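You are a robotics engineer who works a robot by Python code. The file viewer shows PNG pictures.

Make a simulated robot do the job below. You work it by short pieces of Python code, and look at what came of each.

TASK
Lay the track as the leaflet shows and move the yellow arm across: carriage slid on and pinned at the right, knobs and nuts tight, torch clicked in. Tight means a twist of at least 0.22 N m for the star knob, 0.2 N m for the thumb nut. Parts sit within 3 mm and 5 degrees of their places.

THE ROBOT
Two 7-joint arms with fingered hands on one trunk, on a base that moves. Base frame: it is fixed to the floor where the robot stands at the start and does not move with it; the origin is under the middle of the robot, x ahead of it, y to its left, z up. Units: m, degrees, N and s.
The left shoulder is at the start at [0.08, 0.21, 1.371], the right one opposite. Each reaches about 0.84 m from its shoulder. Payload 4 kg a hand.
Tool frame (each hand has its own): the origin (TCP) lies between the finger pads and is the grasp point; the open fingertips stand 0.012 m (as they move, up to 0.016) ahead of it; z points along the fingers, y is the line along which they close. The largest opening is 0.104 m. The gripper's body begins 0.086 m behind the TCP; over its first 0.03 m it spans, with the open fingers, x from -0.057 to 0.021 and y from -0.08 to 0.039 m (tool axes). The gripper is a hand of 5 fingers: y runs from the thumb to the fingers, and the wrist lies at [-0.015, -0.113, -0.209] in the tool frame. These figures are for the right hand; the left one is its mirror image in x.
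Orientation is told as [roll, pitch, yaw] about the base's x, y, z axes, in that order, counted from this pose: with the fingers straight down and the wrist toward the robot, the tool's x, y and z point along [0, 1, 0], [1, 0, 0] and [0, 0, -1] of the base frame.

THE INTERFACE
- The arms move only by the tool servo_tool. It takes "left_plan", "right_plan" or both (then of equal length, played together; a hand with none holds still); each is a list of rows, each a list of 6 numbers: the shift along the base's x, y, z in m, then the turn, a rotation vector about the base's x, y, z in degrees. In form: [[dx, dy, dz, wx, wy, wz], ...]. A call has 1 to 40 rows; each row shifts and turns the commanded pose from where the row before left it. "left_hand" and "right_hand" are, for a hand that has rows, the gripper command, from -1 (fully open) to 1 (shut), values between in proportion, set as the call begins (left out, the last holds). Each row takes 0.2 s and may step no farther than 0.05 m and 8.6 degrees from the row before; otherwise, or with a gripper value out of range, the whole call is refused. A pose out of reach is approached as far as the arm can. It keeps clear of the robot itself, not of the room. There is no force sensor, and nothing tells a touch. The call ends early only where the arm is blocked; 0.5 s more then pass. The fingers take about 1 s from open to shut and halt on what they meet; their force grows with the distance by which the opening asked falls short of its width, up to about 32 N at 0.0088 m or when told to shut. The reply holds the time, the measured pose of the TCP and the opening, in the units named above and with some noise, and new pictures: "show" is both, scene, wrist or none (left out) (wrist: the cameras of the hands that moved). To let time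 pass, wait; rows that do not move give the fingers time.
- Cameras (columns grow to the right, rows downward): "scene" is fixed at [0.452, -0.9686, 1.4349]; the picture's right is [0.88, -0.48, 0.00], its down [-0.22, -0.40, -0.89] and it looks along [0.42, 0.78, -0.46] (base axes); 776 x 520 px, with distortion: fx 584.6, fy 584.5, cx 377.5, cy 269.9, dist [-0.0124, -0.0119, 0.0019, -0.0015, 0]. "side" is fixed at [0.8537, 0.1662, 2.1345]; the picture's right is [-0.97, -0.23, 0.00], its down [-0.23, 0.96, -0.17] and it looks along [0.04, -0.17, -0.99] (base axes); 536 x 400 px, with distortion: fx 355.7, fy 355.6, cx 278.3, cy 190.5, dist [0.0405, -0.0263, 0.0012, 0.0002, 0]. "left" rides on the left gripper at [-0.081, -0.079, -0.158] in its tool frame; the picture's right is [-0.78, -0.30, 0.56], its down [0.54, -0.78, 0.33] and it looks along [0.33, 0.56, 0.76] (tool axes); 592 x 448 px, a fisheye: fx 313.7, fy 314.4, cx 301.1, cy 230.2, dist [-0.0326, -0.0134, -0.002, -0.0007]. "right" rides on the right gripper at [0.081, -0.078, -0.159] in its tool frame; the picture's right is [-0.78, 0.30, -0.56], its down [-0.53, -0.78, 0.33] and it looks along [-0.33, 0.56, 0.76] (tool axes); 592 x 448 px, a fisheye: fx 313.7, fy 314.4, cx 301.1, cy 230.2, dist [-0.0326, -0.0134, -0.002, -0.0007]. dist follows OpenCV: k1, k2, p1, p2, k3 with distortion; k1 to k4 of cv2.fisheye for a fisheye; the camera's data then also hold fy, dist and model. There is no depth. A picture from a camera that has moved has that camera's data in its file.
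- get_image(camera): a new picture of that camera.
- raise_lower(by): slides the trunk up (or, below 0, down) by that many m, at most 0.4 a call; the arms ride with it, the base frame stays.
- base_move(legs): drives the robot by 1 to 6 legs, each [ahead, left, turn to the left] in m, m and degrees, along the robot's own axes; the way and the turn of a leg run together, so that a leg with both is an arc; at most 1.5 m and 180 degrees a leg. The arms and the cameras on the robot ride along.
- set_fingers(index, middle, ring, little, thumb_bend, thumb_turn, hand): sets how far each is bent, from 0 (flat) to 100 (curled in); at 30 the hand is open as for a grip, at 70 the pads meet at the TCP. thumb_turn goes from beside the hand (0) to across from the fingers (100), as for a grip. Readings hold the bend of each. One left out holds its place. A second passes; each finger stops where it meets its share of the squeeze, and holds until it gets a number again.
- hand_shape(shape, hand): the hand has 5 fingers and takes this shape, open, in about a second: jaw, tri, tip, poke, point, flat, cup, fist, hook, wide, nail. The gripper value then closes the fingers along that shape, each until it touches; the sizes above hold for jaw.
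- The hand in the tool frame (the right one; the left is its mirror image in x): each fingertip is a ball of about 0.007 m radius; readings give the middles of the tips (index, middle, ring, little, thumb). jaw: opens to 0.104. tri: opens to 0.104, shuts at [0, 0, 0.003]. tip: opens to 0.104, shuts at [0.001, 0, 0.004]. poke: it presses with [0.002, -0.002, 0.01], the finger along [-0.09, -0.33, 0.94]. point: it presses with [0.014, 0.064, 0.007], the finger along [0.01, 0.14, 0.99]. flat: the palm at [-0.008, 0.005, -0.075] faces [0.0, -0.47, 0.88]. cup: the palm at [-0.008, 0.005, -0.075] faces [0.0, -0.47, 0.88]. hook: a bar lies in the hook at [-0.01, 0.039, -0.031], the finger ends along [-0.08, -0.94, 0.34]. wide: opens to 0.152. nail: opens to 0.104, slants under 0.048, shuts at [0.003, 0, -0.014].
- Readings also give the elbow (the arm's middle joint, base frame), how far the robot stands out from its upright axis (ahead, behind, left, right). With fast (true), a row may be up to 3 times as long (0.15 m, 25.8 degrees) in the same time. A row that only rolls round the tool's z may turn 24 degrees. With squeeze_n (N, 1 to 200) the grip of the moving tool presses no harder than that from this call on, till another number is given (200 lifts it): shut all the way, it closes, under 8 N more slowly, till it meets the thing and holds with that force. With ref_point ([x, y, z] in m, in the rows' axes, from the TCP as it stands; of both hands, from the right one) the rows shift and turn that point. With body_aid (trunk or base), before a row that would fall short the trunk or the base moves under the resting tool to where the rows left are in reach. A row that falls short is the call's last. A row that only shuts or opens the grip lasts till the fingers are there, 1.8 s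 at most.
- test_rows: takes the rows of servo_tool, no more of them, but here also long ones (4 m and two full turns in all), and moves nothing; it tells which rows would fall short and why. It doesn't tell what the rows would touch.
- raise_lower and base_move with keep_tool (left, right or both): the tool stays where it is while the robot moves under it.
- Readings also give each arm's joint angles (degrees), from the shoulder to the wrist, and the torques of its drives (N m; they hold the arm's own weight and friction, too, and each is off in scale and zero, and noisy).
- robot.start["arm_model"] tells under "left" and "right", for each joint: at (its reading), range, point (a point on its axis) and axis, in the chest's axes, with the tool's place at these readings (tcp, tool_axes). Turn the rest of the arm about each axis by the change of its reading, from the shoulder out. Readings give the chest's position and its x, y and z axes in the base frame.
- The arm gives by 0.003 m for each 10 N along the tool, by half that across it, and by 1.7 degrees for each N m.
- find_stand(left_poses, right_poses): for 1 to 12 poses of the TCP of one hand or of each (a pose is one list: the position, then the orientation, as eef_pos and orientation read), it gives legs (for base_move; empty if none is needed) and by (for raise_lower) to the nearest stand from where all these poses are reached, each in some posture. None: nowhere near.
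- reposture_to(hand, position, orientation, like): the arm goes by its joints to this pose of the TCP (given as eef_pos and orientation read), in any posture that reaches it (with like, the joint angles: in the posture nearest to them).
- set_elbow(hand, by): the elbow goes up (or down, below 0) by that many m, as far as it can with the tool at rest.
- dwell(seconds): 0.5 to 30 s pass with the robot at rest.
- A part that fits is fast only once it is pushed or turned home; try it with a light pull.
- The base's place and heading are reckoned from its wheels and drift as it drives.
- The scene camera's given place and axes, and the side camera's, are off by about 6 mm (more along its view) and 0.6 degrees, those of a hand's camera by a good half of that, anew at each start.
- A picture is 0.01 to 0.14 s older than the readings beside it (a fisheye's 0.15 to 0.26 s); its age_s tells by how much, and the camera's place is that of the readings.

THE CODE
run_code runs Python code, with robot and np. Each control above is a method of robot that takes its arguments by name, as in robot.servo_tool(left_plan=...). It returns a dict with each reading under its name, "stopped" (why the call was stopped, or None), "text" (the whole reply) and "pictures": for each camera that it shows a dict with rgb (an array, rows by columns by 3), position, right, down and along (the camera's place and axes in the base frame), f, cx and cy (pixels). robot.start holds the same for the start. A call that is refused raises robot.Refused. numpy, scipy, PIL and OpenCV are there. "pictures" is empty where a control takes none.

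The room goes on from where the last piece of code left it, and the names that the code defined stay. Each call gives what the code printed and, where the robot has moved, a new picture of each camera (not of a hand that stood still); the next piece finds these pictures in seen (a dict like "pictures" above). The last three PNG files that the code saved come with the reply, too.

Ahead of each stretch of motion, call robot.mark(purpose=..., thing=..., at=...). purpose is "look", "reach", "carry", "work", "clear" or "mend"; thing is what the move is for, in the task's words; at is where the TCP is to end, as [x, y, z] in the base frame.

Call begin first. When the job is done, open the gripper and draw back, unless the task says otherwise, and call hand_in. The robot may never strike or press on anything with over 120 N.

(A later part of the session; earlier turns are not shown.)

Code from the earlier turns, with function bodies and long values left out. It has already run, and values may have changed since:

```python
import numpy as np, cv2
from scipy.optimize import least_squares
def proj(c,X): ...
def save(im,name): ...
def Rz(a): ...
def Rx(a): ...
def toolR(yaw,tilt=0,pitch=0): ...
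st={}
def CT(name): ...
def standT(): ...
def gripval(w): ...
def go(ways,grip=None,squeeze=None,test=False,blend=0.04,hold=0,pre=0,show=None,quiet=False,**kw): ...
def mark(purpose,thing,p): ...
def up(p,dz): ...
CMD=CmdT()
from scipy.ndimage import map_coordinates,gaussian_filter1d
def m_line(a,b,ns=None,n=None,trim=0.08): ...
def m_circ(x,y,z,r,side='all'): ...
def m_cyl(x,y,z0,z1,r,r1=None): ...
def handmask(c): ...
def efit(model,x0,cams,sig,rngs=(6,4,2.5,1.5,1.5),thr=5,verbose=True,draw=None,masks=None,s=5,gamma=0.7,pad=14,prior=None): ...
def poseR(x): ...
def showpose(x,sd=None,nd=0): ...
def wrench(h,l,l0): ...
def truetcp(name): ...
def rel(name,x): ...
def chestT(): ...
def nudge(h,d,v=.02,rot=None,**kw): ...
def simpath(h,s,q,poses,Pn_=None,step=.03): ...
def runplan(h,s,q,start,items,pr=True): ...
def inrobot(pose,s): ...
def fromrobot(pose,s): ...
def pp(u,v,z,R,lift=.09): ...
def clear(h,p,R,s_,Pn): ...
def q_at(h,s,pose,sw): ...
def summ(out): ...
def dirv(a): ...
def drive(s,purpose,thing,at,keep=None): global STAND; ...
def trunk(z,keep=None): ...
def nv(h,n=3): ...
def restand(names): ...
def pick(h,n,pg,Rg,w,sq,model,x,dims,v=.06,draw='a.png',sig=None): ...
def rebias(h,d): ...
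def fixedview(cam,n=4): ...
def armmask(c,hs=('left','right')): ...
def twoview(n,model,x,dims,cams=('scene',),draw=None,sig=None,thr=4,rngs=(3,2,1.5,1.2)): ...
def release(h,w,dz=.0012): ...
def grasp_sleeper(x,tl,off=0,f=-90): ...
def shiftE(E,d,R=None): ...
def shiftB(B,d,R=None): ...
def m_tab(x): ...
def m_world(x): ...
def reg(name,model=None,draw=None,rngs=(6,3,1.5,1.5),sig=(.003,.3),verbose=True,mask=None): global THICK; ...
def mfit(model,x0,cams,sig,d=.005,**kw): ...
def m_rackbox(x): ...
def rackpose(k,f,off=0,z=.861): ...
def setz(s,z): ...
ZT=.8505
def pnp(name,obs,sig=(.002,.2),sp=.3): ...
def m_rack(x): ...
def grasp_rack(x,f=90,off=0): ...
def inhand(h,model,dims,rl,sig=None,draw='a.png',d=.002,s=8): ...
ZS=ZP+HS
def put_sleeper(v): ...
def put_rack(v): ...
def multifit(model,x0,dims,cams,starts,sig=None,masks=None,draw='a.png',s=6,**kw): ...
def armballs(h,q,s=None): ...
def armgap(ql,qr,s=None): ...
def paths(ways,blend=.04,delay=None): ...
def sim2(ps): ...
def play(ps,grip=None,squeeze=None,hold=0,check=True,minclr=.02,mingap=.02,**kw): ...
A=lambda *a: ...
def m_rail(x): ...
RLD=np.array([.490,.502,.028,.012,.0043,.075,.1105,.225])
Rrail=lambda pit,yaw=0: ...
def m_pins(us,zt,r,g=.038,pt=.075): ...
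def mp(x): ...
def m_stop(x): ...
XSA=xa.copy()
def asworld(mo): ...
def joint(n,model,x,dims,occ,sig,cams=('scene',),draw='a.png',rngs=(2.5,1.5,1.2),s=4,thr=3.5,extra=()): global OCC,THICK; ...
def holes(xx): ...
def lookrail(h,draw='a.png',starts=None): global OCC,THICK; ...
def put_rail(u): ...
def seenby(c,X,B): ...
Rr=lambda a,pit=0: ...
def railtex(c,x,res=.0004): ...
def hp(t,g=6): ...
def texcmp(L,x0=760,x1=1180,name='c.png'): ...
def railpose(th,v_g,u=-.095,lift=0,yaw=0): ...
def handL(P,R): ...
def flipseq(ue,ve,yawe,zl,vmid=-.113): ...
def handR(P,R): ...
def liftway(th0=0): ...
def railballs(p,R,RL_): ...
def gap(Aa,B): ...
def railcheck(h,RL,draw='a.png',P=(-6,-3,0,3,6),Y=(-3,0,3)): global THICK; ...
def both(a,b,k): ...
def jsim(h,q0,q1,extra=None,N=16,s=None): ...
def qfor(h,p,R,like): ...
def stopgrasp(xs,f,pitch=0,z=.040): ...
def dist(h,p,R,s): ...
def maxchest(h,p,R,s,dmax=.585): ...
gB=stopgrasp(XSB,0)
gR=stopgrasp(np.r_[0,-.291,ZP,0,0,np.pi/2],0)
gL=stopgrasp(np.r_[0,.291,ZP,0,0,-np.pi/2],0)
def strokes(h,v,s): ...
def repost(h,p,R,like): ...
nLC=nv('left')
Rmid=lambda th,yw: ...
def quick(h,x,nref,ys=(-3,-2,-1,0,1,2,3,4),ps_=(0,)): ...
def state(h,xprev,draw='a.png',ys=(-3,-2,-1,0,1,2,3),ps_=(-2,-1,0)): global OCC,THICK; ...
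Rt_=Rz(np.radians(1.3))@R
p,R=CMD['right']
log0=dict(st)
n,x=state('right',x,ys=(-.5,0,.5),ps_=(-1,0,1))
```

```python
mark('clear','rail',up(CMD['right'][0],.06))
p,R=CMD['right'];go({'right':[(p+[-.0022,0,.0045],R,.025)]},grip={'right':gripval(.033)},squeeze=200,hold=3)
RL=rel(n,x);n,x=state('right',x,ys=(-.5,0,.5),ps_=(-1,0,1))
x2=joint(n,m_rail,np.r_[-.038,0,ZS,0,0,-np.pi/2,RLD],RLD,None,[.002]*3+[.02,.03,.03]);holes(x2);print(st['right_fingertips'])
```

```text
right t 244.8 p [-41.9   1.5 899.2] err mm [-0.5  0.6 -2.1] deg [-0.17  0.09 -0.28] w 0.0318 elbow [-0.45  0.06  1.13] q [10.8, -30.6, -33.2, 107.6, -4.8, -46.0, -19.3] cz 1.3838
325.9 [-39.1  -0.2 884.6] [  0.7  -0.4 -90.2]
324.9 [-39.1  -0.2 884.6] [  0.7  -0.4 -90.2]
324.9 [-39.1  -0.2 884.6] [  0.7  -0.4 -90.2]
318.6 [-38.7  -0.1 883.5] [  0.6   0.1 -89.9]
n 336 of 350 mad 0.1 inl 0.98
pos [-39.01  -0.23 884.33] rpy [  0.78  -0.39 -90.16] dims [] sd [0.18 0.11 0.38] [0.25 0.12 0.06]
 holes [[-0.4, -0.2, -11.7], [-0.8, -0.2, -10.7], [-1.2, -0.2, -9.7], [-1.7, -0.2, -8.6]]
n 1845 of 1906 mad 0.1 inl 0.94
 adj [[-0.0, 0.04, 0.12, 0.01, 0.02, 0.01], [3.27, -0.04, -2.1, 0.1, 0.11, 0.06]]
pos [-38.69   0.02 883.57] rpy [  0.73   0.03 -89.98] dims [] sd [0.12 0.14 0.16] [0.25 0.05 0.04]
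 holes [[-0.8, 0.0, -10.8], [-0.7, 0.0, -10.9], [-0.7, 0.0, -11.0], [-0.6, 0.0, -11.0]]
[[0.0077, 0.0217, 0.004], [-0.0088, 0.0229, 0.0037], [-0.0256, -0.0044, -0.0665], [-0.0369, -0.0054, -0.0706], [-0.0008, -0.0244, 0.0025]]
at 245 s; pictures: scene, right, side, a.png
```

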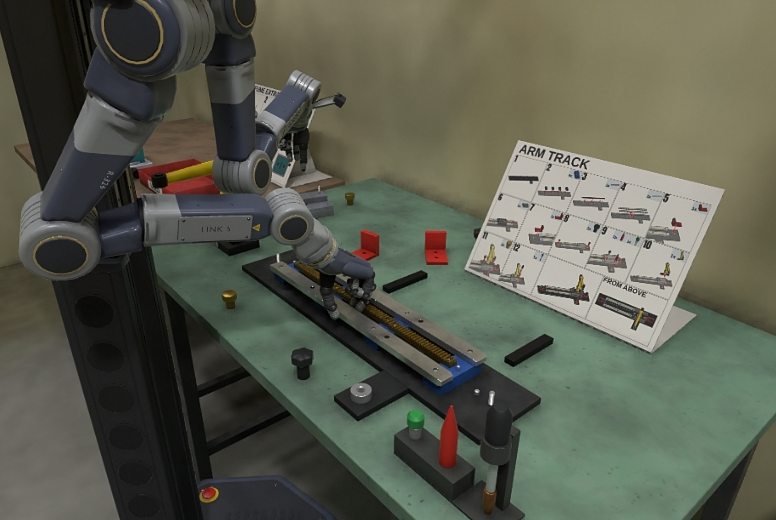

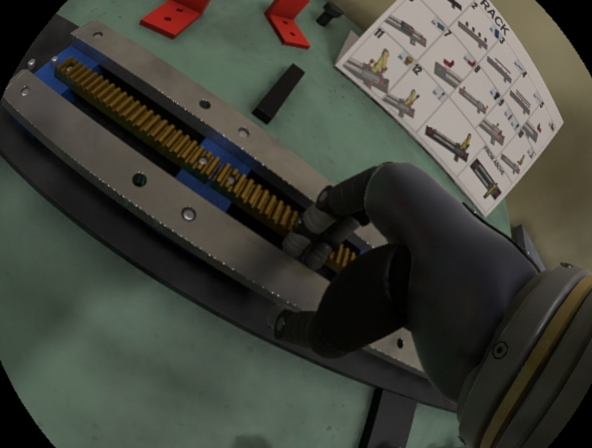

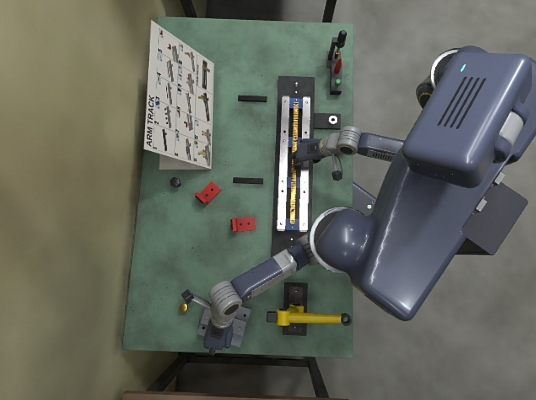

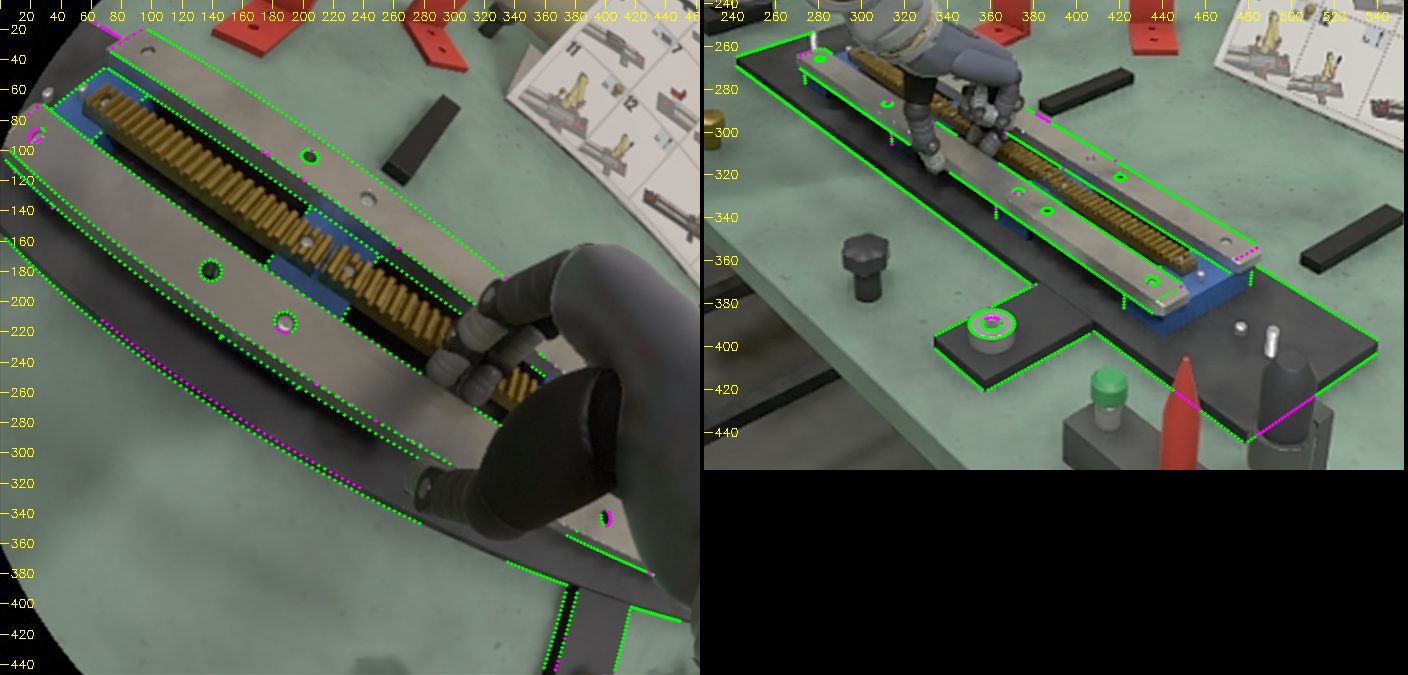

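```python
put_rail(-.038);LM={}
def m_car(x):
    L,W,H,bl,bw,bh,sx,sh,hx,hy,hr,td,tw=x[6:19];ex,ey,ez=np.eye(3);E=[]
    for s in(-1,1):
        E+=[m_line([-L/2,s*W/2,H],[L/2,s*W/2,H],[ez,s*ey]),m_line([-L/2,s*W/2,0],[L/2,s*W/2,0],[-ez,s*ey]),m_line([s*L/2,-W/2,H],[s*L/2,W/2,H],[ez,s*ex]),
            m_line([s*L/2,-W/2+tw,H-td],[s*L/2,W/2-tw,H-td],[s*ex])]
        for t in(-1,1): E.append(m_line([s*L/2,t*W/2,0],[s*L/2,t*W/2,H],[s*ex,t*ey],trim=.15))
        E+=m_circ(s*hx,s*hy,H,hr)+m_cyl(s*sx,0,bh+.003,sh-.003,.003)
        E+=[m_line([-bl/2,s*bw/2,bh],[bl/2,s*bw/2,bh],[ez,s*ey]),m_line([s*bl/2,-bw/2,bh],[s*bl/2,bw/2,bh],[ez,s*ex]),m_line([-bl/2,s*bw/2,H],[bl/2,s*bw/2,H],[s*ey])]
    return x[:3],poseR(x),E,[(-L/2,L/2,-W/2,W/2,H-td,H),(-L/2,L/2,-W/2,-W/2+tw,0,H),(-L/2,L/2,W/2-tw,W/2,0,H),(-bl/2,bl/2,-bw/2,bw/2,H,bh)]
CRD=A(.150,.126,.0285,.144,.048,.043,.058,.065,.060,.038,.0045,.009,.008)
xc=np.r_[.218,.5575,ZT,0,0,np.radians(-14.6),CRD];THICK=.008
x1,sd=mfit(m_car,xc,[CT(nLC)],[.004,.004,.001,0,0,.02]+[.003,.003,0,.003,.003,0,0,0,.002,.001,.001,0,0],d=.003,draw='a.png',s=6);showpose(x1,sd)
cams=[CT(nLC),CT('L64'),CT('L65'),CT('L63'),fixedview('scene'),CT('T0')]
for c_ in cams[:4]: pass
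xa_=xc.copy();xa_[6:]=x1[6:]
adjs=[]
for i,c_ in enumerate(cams):
    mk=handmask(c_) if i<4 else np.zeros(c_['rgb'].shape[:2],np.uint8)
    xi,_=mfit(m_car,xa_,[c_],[.004,.004,0,0,0,.01]+[0]*13,d=.003,masks=[mk]);print(i,(xi[:2]*1000).round(1),np.degrees(xi[5]).round(2))
    c2=dict(c_);c2['position']=c_['position']+np.r_[xa_[:2]-xi[:2],0];adjs.append((c2,mk))
xc2,sd=efit(m_car,xa_,[a[0] for a in adjs],[0,0,0,0,0,.01]+[.003]*13,masks=[a[1] for a in adjs],cadj=(.0015,.15),rngs=(3,2,1.5,1.2),draw='b.png',s=6);showpose(xc2);print((sd[6:]*1000).round(2))
```

```text
n 223 of 235 mad 0.1 inl 0.91
pos [216.97 558.45 850.01] rpy [  0.     0.   -14.07] dims [149.64 121.76  28.5  145.9   42.94  43.    58.    65.    60.01  36.79   4.48   9.     8.  ] sd [0.17 0.28 0.73] [0.   0.   0.08]
n 224 of 235 mad 0.16 inl 0.9
0 [217.1 558.2] -14.06
n 259 of 281 mad 0.47 inl 0.61
1 [216.5 555.9] -14.54
n 174 of 188 mad 0.47 inl 0.59
2 [216.2 558.2] -14.48
n 187 of 211 mad 0.6 inl 0.5
3 [215.6 559.6] -14.11
n 192 of 242 mad 0.27 inl 0.75
4 [217.3 557.4] -14.39
n 281 of 284 mad 0.12 inl 0.85
5 [218.6 559.8] -14.21
n 1214 of 1387 mad 0.16 inl 0.87
pos [218.  557.5 850.5] rpy [  0.     0.   -14.23] dims [149.9  122.34  27.32 144.88  45.09  42.57  58.    65.    60.04  37.22   4.38  10.13   8.  ]
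[0.34 0.31 0.58 0.44 0.25 0.55 0.18 3.   0.21 0.23 0.13 0.19 3.  ]
at 245 s; pictures: a.png, b.png
```

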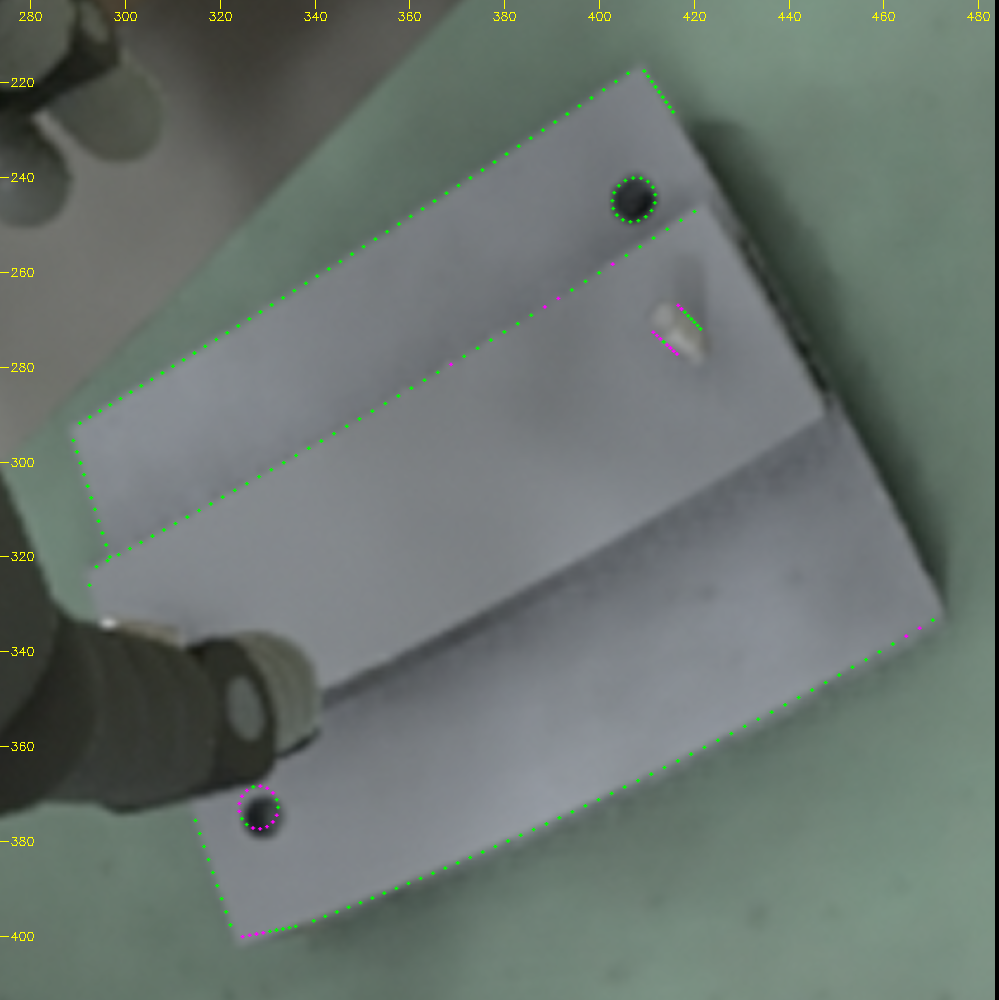

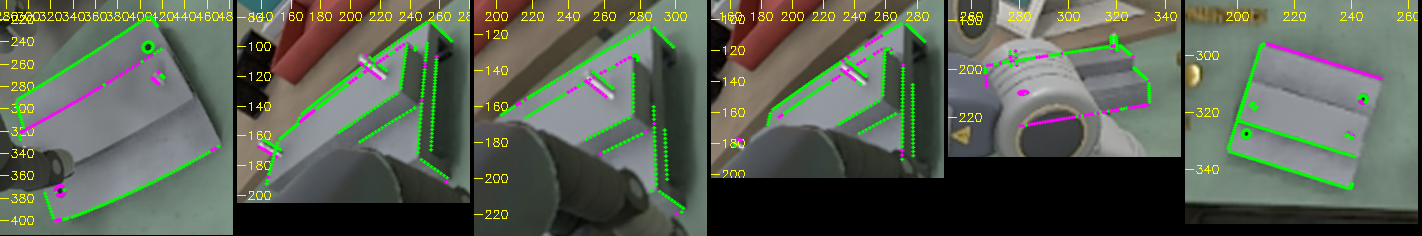

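```python
def rect(c,o,ex,ey,w,h,res=.00012,gamma=.6,grid=.01):
    gx,gy=np.meshgrid(np.arange(w[0],w[1],res),np.arange(h[1],h[0],-res));X=o+gx.reshape(-1,1)*ex+gy.reshape(-1,1)*ey
    uv=proj(c,X);im=np.asarray(c['rgb'],np.float32);t=np.stack([map_coordinates(im[...,k],[uv[:,1],uv[:,0]],order=3,mode='constant').reshape(gx.shape) for k in range(3)],2)
    t=np.ascontiguousarray((255*(t.clip(0,255)/255)**gamma).astype(np.uint8))
    for a in np.arange(np.ceil(w[0]/grid)*grid,w[1],grid):
        i=int((a-w[0])/res);cv2.line(t,(i,0),(i,8),(255,255,0),1);cv2.putText(t,'%d'%round(a*1000),(i-10,22),0,.4,(255,255,0),1)
        for b in np.arange(np.ceil(h[0]/grid)*grid,h[1],grid): cv2.circle(t,(i,int((h[1]-b)/res)),1,(255,0,0),-1)
    for b in np.arange(np.ceil(h[0]/grid)*grid,h[1],grid):
        j=int((h[1]-b)/res);cv2.line(t,(0,j),(8,j),(255,255,0),1);cv2.putText(t,'%d'%round(b*1000),(10,j+4),0,.4,(255,255,0),1)
    return t
def fitcorner(c,obs,x0):
    f=lambda x:np.concatenate([(proj(c,(x[:3]+Rz(x[3])@np.array(X))[None])[0]-uv) for X,uv in obs]+[[(x[2]-ZT)/.001*.3,(x[3]-x0[3])/.004*.3]])
    r=least_squares(f,x0,x_scale=.001);print(r.x.round(4),r.fun.round(2));return r.x
c=CT('L64');a_=np.radians(-14.3)
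def solve(c):
    obs=lambda W,H:[((.075,W/2,H),(253.9,83.4)),((.075,-W/2,H),(246.2,175.2)),((.075,W/2,0),(269.7,98.2)),((.075,-W/2,0),(268.4,189.4))]
    f=lambda x:np.concatenate([(proj(c,(A(x[0],x[1],x[2])+Rz(a_)@np.array(X))[None])[0]-uv) for X,uv in obs(x[3],x[4])]+[[(x[2]-.8492)/.001*.3]])
    r=least_squares(f,[.216,.556,ZT,.123,.028],x_scale=.001);print(r.x.round(4),r.fun.round(2));return r.x
z=solve(c);R_=Rz(a_)
t1=rect(c,z[:3]+R_@[.075,0,0],R_[:,1],R_[:,2],(-.072,.072),(-.006,.05))
z2=z[:3]+(truetcp('L65')[0]-truetcp('L65')[0]);c2=CT('L65')
t2=rect(c2,z[:3]+[.0008,.0017,0]+R_@[.075,0,0],R_[:,1],R_[:,2],(-.072,.072),(-.006,.05))
save(np.vstack([t1,t2]),'a.png')
c3=CT('S0');t3=rect(c3,A(.218,.5575,ZT)+R_@[0,-.0615,0],R_[:,0],R_[:,2],(-.09,.09),(-.006,.05),res=.00015);save(t3,'b.png')
t4=rect(CT(nLC),A(.217,.5584,.850+.028),R_[:,0],R_[:,1],(-.085,.085),(-.07,.07),res=.00015,gamma=.8);save(t4,'c.png')
```

```text
[0.2153 0.5582 0.8492 0.1227 0.0267] [ 0.31 -0.04  0.11 -0.44  0.28  0.08 -0.59  0.45 -0.  ]
at 245 s; pictures: a.png, b.png, c.png
```

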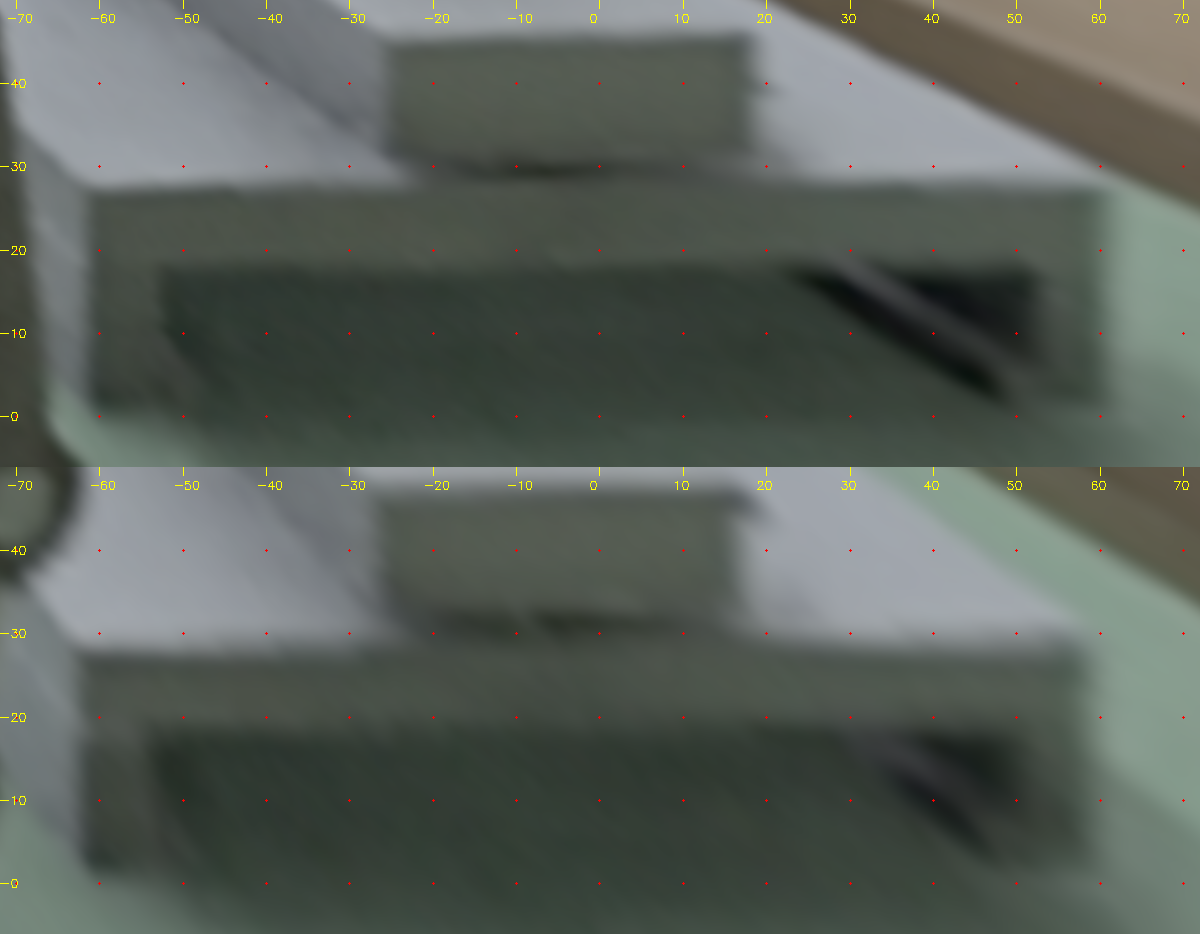

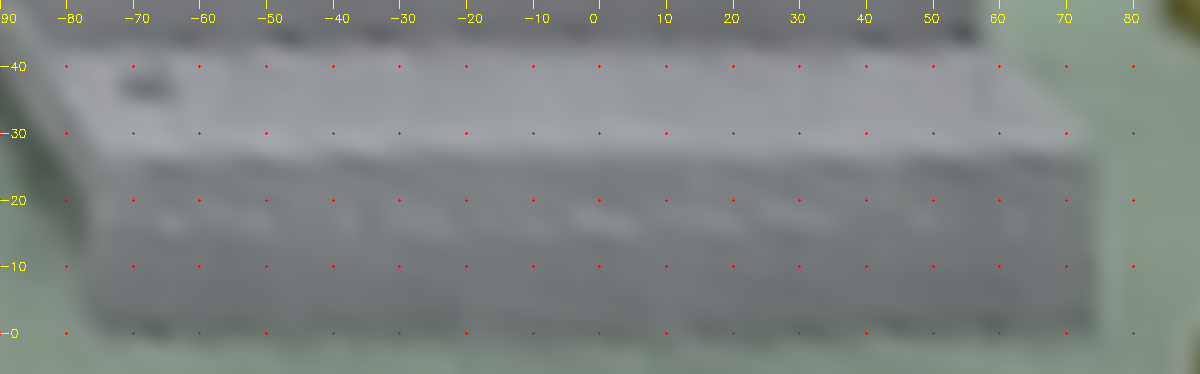

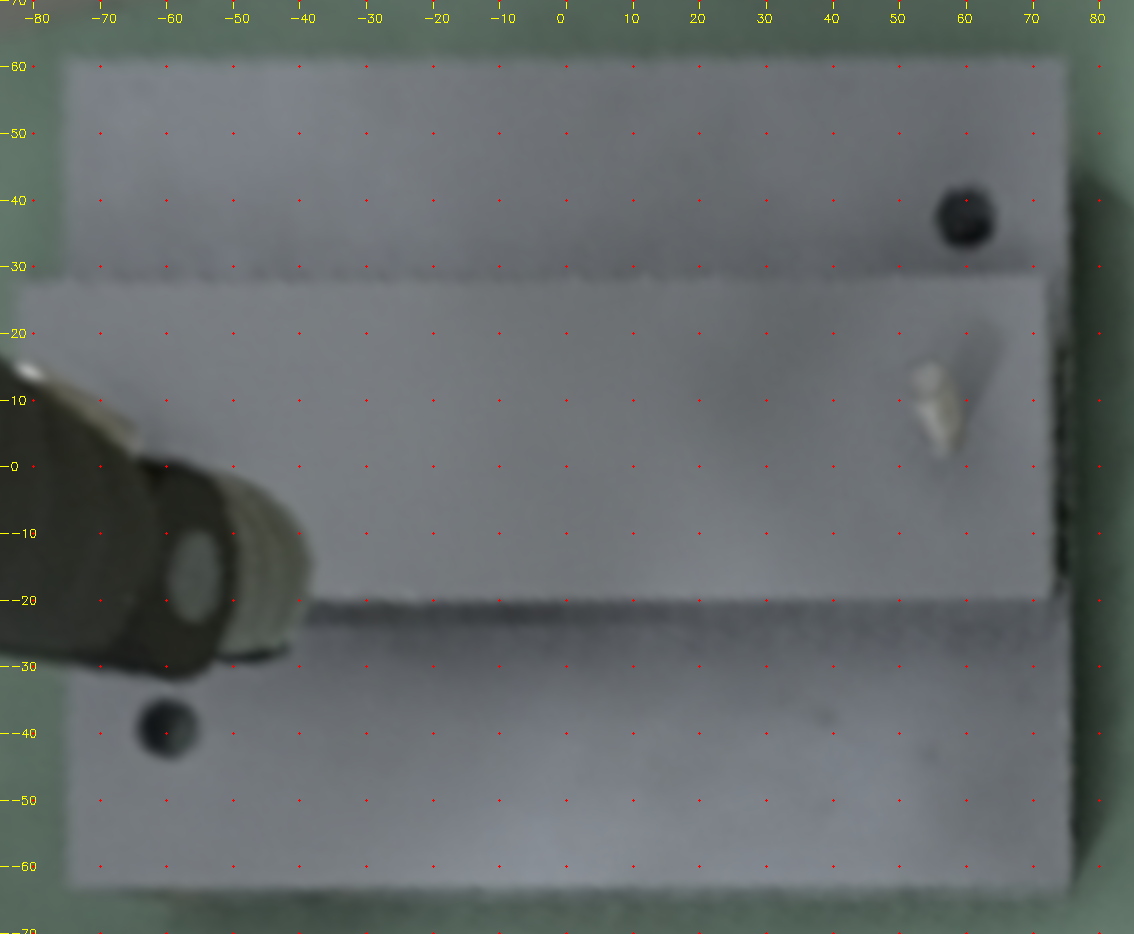

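```python
CRD=A(.150,.124,.027,.146,.0455,.043,.058,.065,.060,.038,.0045,.010,.008)
T_=toolR
def ride_keep(h,q,pose,s0,s1,N=12):
    for t in np.linspace(0,1,N)[1:]:
        s=np.array(s0)*(1-t)+np.array(s1)*t;q,r=simpath(h,s,q,[pose,pose])
    return q,r
def strokerange(h,s,q,p,ph0,step=10,lim=6):
    out=[]
    for sg in(1,-1):
        qq=q.copy();ph=ph0
        while abs(ph-ph0)<330:
            q2,r=simpath(h,s,qq,[(p,T_(ph,0,0)),(p,T_(ph+sg*step,0,0))])
            if r['err']>.5 or r['mg']<lim or r['col']<15 or r['clr']<10: break
            qq=q2;ph+=sg*step
        out.append((ph,r['j'] if r['mg']<lim else ('col' if r['col']<15 else 'clr' if r['clr']<10 else 'err')))
    return out
ZC=ZS+.012-.017+.039
for s in[A(-.265,.03,0,1.384),A(-.285,.03,0,1.36),A(-.28,.02,3,1.36),A(-.30,.03,0,1.33)]:
    print('STAND',s)
    ql,r=ride_keep('left',st['left_joint angles'],CMD['left'],standT(),s);print('  keep',r,ql.round())
    Rc_=T_(75.7,0,0);gA=stopgrasp(XSA,0)
    ql,cur,_=runplan('left',s,ql,CMD['left'],[('carr',pp(.218,.557,.8895,Rc_,.05)[1:]),('toend',[(A(.1,.4,.95),T_(25,0,0)),(A(0,.34,.93),T_(0,0,0)),(A(0,.335,ZC),T_(0,0,0))]),('slide',[(A(0,-.17,ZC),T_(0,0,0)),(A(0,-.17,.98),T_(0,0,0))]),
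        ('stopA',[(up(gA[0],.06),gA[1]),gA,(up(gA[0],.06),gA[1]),(up(gL[0],.05),gL[1]),gL,(up(gL[0],.05),gL[1])]),('knob2',pp(.418,.092,.889,T_(-10,0,0),.06)),('tostud',[(A(0,.305,.95),T_(0,0,0)),(A(0,.305,.908),T_(0,0,0))])])
    print('  L stroke',strokerange('left',s,ql,A(0,.305,.908),0))
    p0=fromrobot(inrobot((up(CMD['right'][0],.06),CMD['right'][1]),standT()),s);qr=simpath('right',standT(),st['right_joint angles'],[CMD['right'],(up(CMD['right'][0],.06),CMD['right'][1])])[0]
    qr,cur,_=runplan('right',s,qr,p0,[('stopB',[(up(gB[0],.06),gB[1]),gB,(up(gB[0],.06),gB[1])]),('place',[(A(.1,-.05,.96),T_(70,0,0)),(up(gR[0],.05),gR[1]),gR,(up(gR[0],.06),gR[1])]),('knob1',pp(-.17,-.058,.889,T_(60,0,0),.07)),('tostud',[(A(0,-.305,.97),T_(40,0,0)),(A(0,-.305,.908),T_(40,0,0))])])
    print('  R stroke',strokerange('right',s,qr,A(0,-.305,.908),40))
```

```text
STAND [-0.265  0.03   0.     1.384]
  keep {'clr': 80, 'col': 255, 'mg': 38, 'j': 6, 'q4': 74, 'err': np.float64(0.0)} [ 39.  29. -13.  74. -23. -77.  50.]
   carr {'clr': 47, 'col': 247, 'mg': 41, 'j': 6, 'q4': 57, 'err': np.float64(0.0)} [ 39.  28. -13.  67. -23. -70.  54.]
   toend {'clr': 17, 'col': -39, 'mg': 30, 'j': 4, 'q4': 74, 'err': np.float64(0.0)} [ 47. -31.   5. 115.  35. -63. -61.]
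   slide {'clr': 117, 'col': -55, 'mg': 0, 'j': 2, 'q4': 67, 'err': np.float64(0.0)} [  58.  -66.  -78.   76. -100.  -48.   56.]
   stopA {'clr': 81, 'col': -55, 'mg': 0, 'j': 2, 'q4': 81, 'err': np.float64(0.1)} [  -1.   -7.   31.  106.   39. -115. -108.]
   knob2 {'clr': 29, 'col': 93, 'mg': 4, 'j': 6, 'q4': 21, 'err': np.float64(0.1)} [-19.  48.  18.  37. -12. -47.  -2.]
   tostud {'clr': 41, 'col': 109, 'mg': 17, 'j': 2, 'q4': 49, 'err': np.float64(0.0)} [-18. -46.  24. 115.  22. -36.  -7.]
  L stroke [(20, 'col'), (-20, 2)]
   stopB {'clr': 45, 'col': 56, 'mg': 32, 'j': 4, 'q4': 24, 'err': np.float64(0.0)} [-11.  51. -48.  40.  44. -45. -14.]
   place {'clr': 65, 'col': 77, 'mg': 0, 'j': 6, 'q4': 50, 'err': np.float64(0.3)} [ -59.  -16.   90.  101.   52. -115. -106.]
   knob1 {'clr': 123, 'col': 25, 'mg': 0, 'j': 2, 'q4': 107, 'err': np.float64(0.1)} [-51. -66.  -9. 130.  -8. -27.  -2.]
   tostud {'clr': 64, 'col': 49, 'mg': 0, 'j': 2, 'q4': 99, 'err': np.float64(82.3)} [-54. -58.  51. 100.  86. -42. -69.]
  R stroke [(80, 2), (-30, 'col')]
STAND [-0.285  0.03   0.     1.36 ]
  keep {'clr': 80, 'col': 276, 'mg': 35, 'j': 6, 'q4': 72, 'err': np.float64(0.0)} [ 37.  33. -13.  72. -23. -80.  51.]
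   carr {'clr': 43, 'col': 265, 'mg': 38, 'j': 6, 'q4': 57, 'err': np.float64(0.0)} [ 37.  32. -13.  65. -22. -73.  54.]
   toend {'clr': 17, 'col': -25, 'mg': 26, 'j': 4, 'q4': 73, 'err': np.float64(0.0)} [ 49. -28.   1. 118.  30. -67. -55.]
   slide {'clr': 117, 'col': -55, 'mg': 0, 'j': 2, 'q4': 70, 'err': np.float64(0.0)} [ 60. -66. -83.  78. -96. -51.  50.]
   stopA {'clr': 81, 'col': -55, 'mg': 0, 'j': 1, 'q4': 83, 'err': np.float64(8.5)} [ -53.   -8.   77.  107.   46. -115.  -99.]
   knob2 {'clr': 29, 'col': 109, 'mg': 0, 'j': 6, 'q4': 16, 'err': np.float64(1.1)} [-28.  60.  61.  33. -41. -43. -16.]
   tostud {'clr': 41, 'col': 20, 'mg': 0, 'j': 3, 'q4': 45, 'err': np.float64(2.3)} [ -49.   55.  147.  118.    8.  -81. -110.]
  L stroke [(0, 3), (0, 3)]
   stopB {'clr': 45, 'col': 56, 'mg': 32, 'j': 4, 'q4': 21, 'err': np.float64(0.1)} [-12.  56. -46.  36.  47. -47. -17.]
   place {'clr': 65, 'col': 115, 'mg': 0, 'j': 6, 'q4': 47, 'err': np.float64(0.5)} [ 106.   20.  -80.  102.   58. -115.  -99.]
   knob1 {'clr': 95, 'col': 38, 'mg': 0, 'j': 1, 'q4': 103, 'err': np.float64(72.2)} [ 107.   58. -147.  136.   47.  -55.  -19.]
   tostud {'clr': 64, 'col': 61, 'mg': 0, 'j': 1, 'q4': 102, 'err': np.float64(46.5)} [ 105.   78. -139.  102.  110.  -20.  -68.]
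  R stroke [(40, 1), (40, 3)]
STAND [-0.28  0.02  3.    1.36]
  keep {'clr': 80, 'col': 283, 'mg': 35, 'j': 6, 'q4': 70, 'err': np.float64(0.0)} [ 34.  35. -14.  70. -22. -79.  51.]
   carr {'clr': 43, 'col': 273, 'mg': 39, 'j': 6, 'q4': 54, 'err': np.float64(0.0)} [ 34.  34. -14.  63. -21. -73.  54.]
   toend {'clr': 17, 'col': -17, 'mg': 28, 'j': 4, 'q4': 71, 'err': np.float64(0.0)} [ 49. -26.  -1. 117.  29. -69. -56.]
   slide {'clr': 117, 'col': -55, 'mg': 0, 'j': 2, 'q4': 71, 'err': np.float64(0.1)} [ 58. -66. -82.  79. -95. -51.  48.]
   stopA {'clr': 74, 'col': -55, 'mg': 0, 'j': 1, 'q4': 84, 'err': np.float64(11.0)} [ 104.   34. -103.  105.   70.  -93.  -85.]
   knob2 {'clr': 29, 'col': 242, 'mg': 8, 'j': 1, 'q4': 12, 'err': np.float64(0.1)} [ -1.  60. -55.  30.  34. -44.  19.]
   tostud {'clr': 41, 'col': 12, 'mg': 21, 'j': 4, 'q4': 43, 'err': np.float64(0.1)} [ 72. -34. -18. 118.  24. -68. -67.]
  L stroke [(0, 'col'), (0, 'col')]
   stopB {'clr': 45, 'col': 56, 'mg': 32, 'j': 4, 'q4': 28, 'err': np.float64(0.0)} [ -9.  53. -45.  41.  43. -49. -13.]
   place {'clr': 65, 'col': 92, 'mg': 0, 'j': 6, 'q4': 51, 'err': np.float64(0.1)} [ -61.  -20.   92.  105.   58. -115.  -99.]
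   knob1 {'clr': 107, 'col': -40, 'mg': 0, 'j': 2, 'q4': 110, 'err': np.float64(1.5)} [-51. -66. -10. 135. -12. -32.   3.]
   tostud {'clr': 64, 'col': 46, 'mg': 0, 'j': 1, 'q4': 104, 'err': np.float64(79.9)} [-49. -58.  53. 104.  83. -46. -64.]
  R stroke [(70, 2), (-40, 'col')]
STAND [-0.3   0.03  0.    1.33]
  keep {'clr': 78, 'col': 296, 'mg': 31, 'j': 6, 'q4': 71, 'err': np.float64(0.0)} [ 35.  38. -13.  72. -22. -84.  50.]
   carr {'clr': 38, 'col': 279, 'mg': 34, 'j': 6, 'q4': 58, 'err': np.float64(0.0)} [ 35.  36. -13.  65. -22. -77.  53.]
   toend {'clr': 17, 'col': -10, 'mg': 23, 'j': 4, 'q4': 73, 'err': np.float64(0.0)} [ 50. -24.  -3. 122.  26. -73. -50.]
   slide {'clr': 117, 'col': -55, 'mg': 0, 'j': 2, 'q4': 73, 'err': np.float64(0.1)} [ 62. -66. -89.  80. -92. -56.  45.]
   stopA {'clr': 68, 'col': -55, 'mg': 0, 'j': 1, 'q4': 85, 'err': np.float64(37.7)} [ 102.   31.  -94.  108.   69. -100.  -81.]
   knob2 {'clr': 29, 'col': 235, 'mg': 12, 'j': 1, 'q4': 15, 'err': np.float64(0.1)} [  1.  63. -53.  31.  35. -47.  19.]
   tostud {'clr': 41, 'col': 28, 'mg': 16, 'j': 1, 'q4': 44, 'err': np.float64(0.1)} [ 78. -34. -24. 123.  20. -73. -63.]
  L stroke [(40, 2), (-50, 6)]
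   stopB {'clr': 45, 'col': 56, 'mg': 31, 'j': 4, 'q4': 21, 'err': np.float64(0.1)} [-13.  59. -44.  34.  47. -50. -18.]
   place {'clr': 55, 'col': 155, 'mg': 0, 'j': 6, 'q4': 46, 'err': np.float64(0.1)} [  97.   25.  -73.  103.   65. -115.  -92.]
   knob1 {'clr': 80, 'col': 50, 'mg': 0, 'j': 1, 'q4': 108, 'err': np.float64(58.2)} [ 107.   59. -147.  141.   43.  -56.  -14.]
   tostud {'clr': 64, 'col': 72, 'mg': 0, 'j': 1, 'q4': 105, 'err': np.float64(32.5)} [ 103.   82. -135.  105.  110.  -21.  -62.]
  R stroke [(40, 1), (40, 3)]
at 245 s; pictures: none, as the robot has not moved
```

```python
s2=standT();gA=stopgrasp(XSA,0);Rc_=T_(75.7,0,0)
qr0,curR,_=runplan('right',s2,st['right_joint angles'],CMD['right'],[('stopA',[(up(CMD['right'][0],.06),CMD['right'][1]),(up(gA[0],.05),gA[1]),gA,(up(gA[0],.07),gA[1])])])
ql0,curL,_=runplan('left',s2,st['left_joint angles'],CMD['left'],[('carr',pp(.218,.557,.8895,Rc_,.07)[1:])]);print('gap',armgap(simpath('left',s2,st['left_joint angles'],[CMD['left'],(A(.218,.557,.8895),Rc_)])[0],qr0))
for s in[A(-.44,0,0,1.384),A(-.48,0,0,1.384),A(-.44,0,0,1.44),A(-.52,0,0,1.384)]:
    print('STAND',s)
    # ride poses: given in the new stand
    eL=(A(.03,.34,.97),T_(20,0,0));eR=(A(.05,-.15,.98),T_(55,0,0));bL=fromrobot(inrobot(eL,s),np.r_[s2[:3],s[3]]);bR=fromrobot(inrobot(eR,s),np.r_[s2[:3],s[3]])
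    ql,r1_=simpath('left',s2,ql0,[curL,bL]);qr,r2_=simpath('right',s2,qr0,[curR,bR]);print('  pre',bL[0].round(2),r1_,bR[0].round(2),r2_)
    ql,cur,_=runplan('left',s,ql,eL,[('toend',[(A(0,.34,.93),T_(0,0,0)),(A(0,.335,ZC),T_(0,0,0))]),('slide',[(A(0,-.17,ZC),T_(0,0,0)),(A(0,-.17,.98),T_(0,0,0))]),('tostud',[(A(0,.305,.95),T_(0,0,0)),(A(0,.305,.908),T_(0,0,0))])])
    print('  L stroke',strokerange('left',s,ql,A(0,.305,.908),0))
    qr,cur,_=runplan('right',s,qr,eR,[('place',[(up(gR[0],.05),gR[1]),gR,(up(gR[0],.06),gR[1])]),('knob1',pp(-.17,-.058,.889,T_(60,0,0),.07)),('tostud',[(A(0,-.305,.97),T_(40,0,0)),(A(0,-.305,.908),T_(40,0,0))])])
    print('  R stroke',strokerange('right',s,qr,A(0,-.305,.908),40))
```

```text
stopA {'clr': 143, 'col': 53, 'mg': 28, 'j': 4, 'q4': 35, 'err': np.float64(0.1)} [-43.  51. -61.  50.  15. -57.  51.]
   carr {'clr': 50, 'col': 126, 'mg': 39, 'j': 6, 'q4': 85, 'err': np.float64(0.0)} [ 63.   6.   4.  97. -26. -76.  45.]
gap (np.float64(0.02497154346165697), np.int64(2), np.int64(5))
STAND [-0.44   0.     0.     1.384]
  pre [0.31 0.18 0.97] {'clr': 73, 'col': 82, 'mg': 39, 'j': 4, 'q4': 98, 'err': np.float64(0.0)} [ 0.05 -0.23  0.98] {'clr': 161, 'col': 261, 'mg': 48, 'j': 6, 'q4': 57, 'err': np.float64(0.0)}
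   toend {'clr': 83, 'col': 116, 'mg': 49, 'j': 4, 'q4': 93, 'err': np.float64(0.0)} [ 45.   1. -16.  93.  20. -62. -33.]
   slide {'clr': 117, 'col': 79, 'mg': 31, 'j': 6, 'q4': 56, 'err': np.float64(0.0)} [-28.  42. -53.  66.  -3. -84.  75.]
   tostud {'clr': 117, 'col': 83, 'mg': 30, 'j': 6, 'q4': 72, 'err': np.float64(0.0)} [ 54.  -2. -29.  94.  16. -59. -29.]
  L stroke [(110, 6), (-140, 6)]
   place {'clr': 68, 'col': 303, 'mg': 29, 'j': 6, 'q4': 62, 'err': np.float64(0.0)} [ 63.  45. -76.  72.  81. -85. -88.]
   knob1 {'clr': 97, 'col': 176, 'mg': 0, 'j': 1, 'q4': 80, 'err': np.float64(0.1)} [  95.   39. -142.  120.   28.  -52.  -10.]
   tostud {'clr': 61, 'col': 193, 'mg': 9, 'j': 3, 'q4': 81, 'err': np.float64(0.0)} [  85.   51. -107.   81.   80.  -42.  -47.]
  R stroke [(170, 7), (0, 1)]
STAND [-0.48   0.     0.     1.384]
  pre [0.35 0.16 0.97] {'clr': 75, 'col': 96, 'mg': 39, 'j': 6, 'q4': 90, 'err': np.float64(0.0)} [ 0.08 -0.26  0.98] {'clr': 151, 'col': 261, 'mg': 50, 'j': 6, 'q4': 56, 'err': np.float64(0.0)}
   toend {'clr': 83, 'col': 154, 'mg': 50, 'j': 6, 'q4': 86, 'err': np.float64(0.0)} [ 44.   8. -21.  86.  19. -60. -27.]
   slide {'clr': 117, 'col': 125, 'mg': 36, 'j': 6, 'q4': 48, 'err': np.float64(0.0)} [-29.  44. -46.  59.  -4. -79.  70.]
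   tostud {'clr': 117, 'col': 136, 'mg': 35, 'j': 6, 'q4': 65, 'err': np.float64(0.0)} [ 47.   6. -28.  87.  16. -58. -22.]
  L stroke [(120, 6), (-150, 7)]
   place {'clr': 75, 'col': 324, 'mg': 30, 'j': 6, 'q4': 51, 'err': np.float64(0.0)} [ 53.  49. -70.  62.  82. -85. -91.]
   knob1 {'clr': 102, 'col': 192, 'mg': 0, 'j': 1, 'q4': 70, 'err': np.float64(0.1)} [ 107.   25. -137.  115.   33.  -63.  -28.]
   tostud {'clr': 53, 'col': 195, 'mg': 0, 'j': 1, 'q4': 73, 'err': np.float64(0.0)} [ 74.  32. -72.  74.  60. -62. -56.]
  R stroke [(150, 7), (-120, 6)]
STAND [-0.44  0.    0.    1.44]
  pre [0.31 0.18 0.97] {'clr': 73, 'col': 82, 'mg': 39, 'j': 4, 'q4': 98, 'err': np.float64(0.0)} [ 0.05 -0.23  0.98] {'clr': 161, 'col': 261, 'mg': 48, 'j': 6, 'q4': 57, 'err': np.float64(0.0)}
   toend {'clr': 83, 'col': 113, 'mg': 58, 'j': 4, 'q4': 82, 'err': np.float64(0.0)} [ 45.   1. -16.  83.  22. -52. -38.]
   slide {'clr': 117, 'col': 76, 'mg': 39, 'j': 6, 'q4': 44, 'err': np.float64(0.0)} [-29.  40. -56.  57.  -4. -75.  80.]
   tostud {'clr': 117, 'col': 69, 'mg': 39, 'j': 6, 'q4': 64, 'err': np.float64(0.0)} [ 53.  -2. -28.  83.  19. -49. -34.]
  L stroke [(160, 7), (-150, 7)]
   place {'clr': 83, 'col': 287, 'mg': 35, 'j': 6, 'q4': 50, 'err': np.float64(0.0)} [ 61.  42. -77.  63.  80. -80. -96.]
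   knob1 {'clr': 119, 'col': 176, 'mg': 0, 'j': 1, 'q4': 71, 'err': np.float64(12.3)} [ 107.   32. -147.  109.   33.  -48.  -26.]
   tostud {'clr': 64, 'col': 193, 'mg': 0, 'j': 1, 'q4': 70, 'err': np.float64(0.0)} [ 85.  39. -99.  71.  75. -45. -59.]
  R stroke [(160, 7), (10, 1)]
STAND [-0.52   0.     0.     1.384]
  pre [0.38 0.13 0.97] {'clr': 66, 'col': 107, 'mg': 39, 'j': 6, 'q4': 82, 'err': np.float64(0.0)} [ 0.11 -0.28  0.98] {'clr': 141, 'col': 261, 'mg': 52, 'j': 6, 'q4': 56, 'err': np.float64(0.0)}
   toend {'clr': 83, 'col': 193, 'mg': 52, 'j': 6, 'q4': 78, 'err': np.float64(0.0)} [ 42.  16. -25.  79.  19. -58. -21.]
   slide {'clr': 117, 'col': 169, 'mg': 42, 'j': 6, 'q4': 38, 'err': np.float64(0.0)} [-31.  48. -41.  50.  -4. -73.  66.]
   tostud {'clr': 117, 'col': 179, 'mg': 40, 'j': 6, 'q4': 57, 'err': np.float64(0.0)} [ 41.  14. -28.  79.  16. -56. -16.]
  L stroke [(150, 'err'), (-110, 'err')]
   place {'clr': 83, 'col': 342, 'mg': 30, 'j': 6, 'q4': 37, 'err': np.float64(0.0)} [ 44.  53. -64.  49.  83. -84. -95.]
   knob1 {'clr': 109, 'col': 178, 'mg': 8, 'j': 1, 'q4': 59, 'err': np.float64(0.1)} [  98.   17. -122.  109.   35.  -68.  -35.]
   tostud {'clr': 54, 'col': 158, 'mg': 8, 'j': 1, 'q4': 64, 'err': np.float64(0.1)} [ 61.  35. -62.  65.  61. -61. -57.]
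  R stroke [(110, 'err'), (-150, 'err')]
at 245 s; pictures: none, as the robot has not moved
```

```python
import inspect, time
from PIL import Image
a=robot.get_image(camera='scene');b=robot.get_image(camera='side')
Image.fromarray(a['pictures']['scene']['rgb']).resize((1552,1040),Image.LANCZOS).save('a.png')
Image.fromarray(b['pictures']['side']['rgb']).resize((1340,1000),Image.LANCZOS).save('b.png')
print(a['text'][:1500])
```

```text
taken
at 245 s; pictures: a.png, b.png
```

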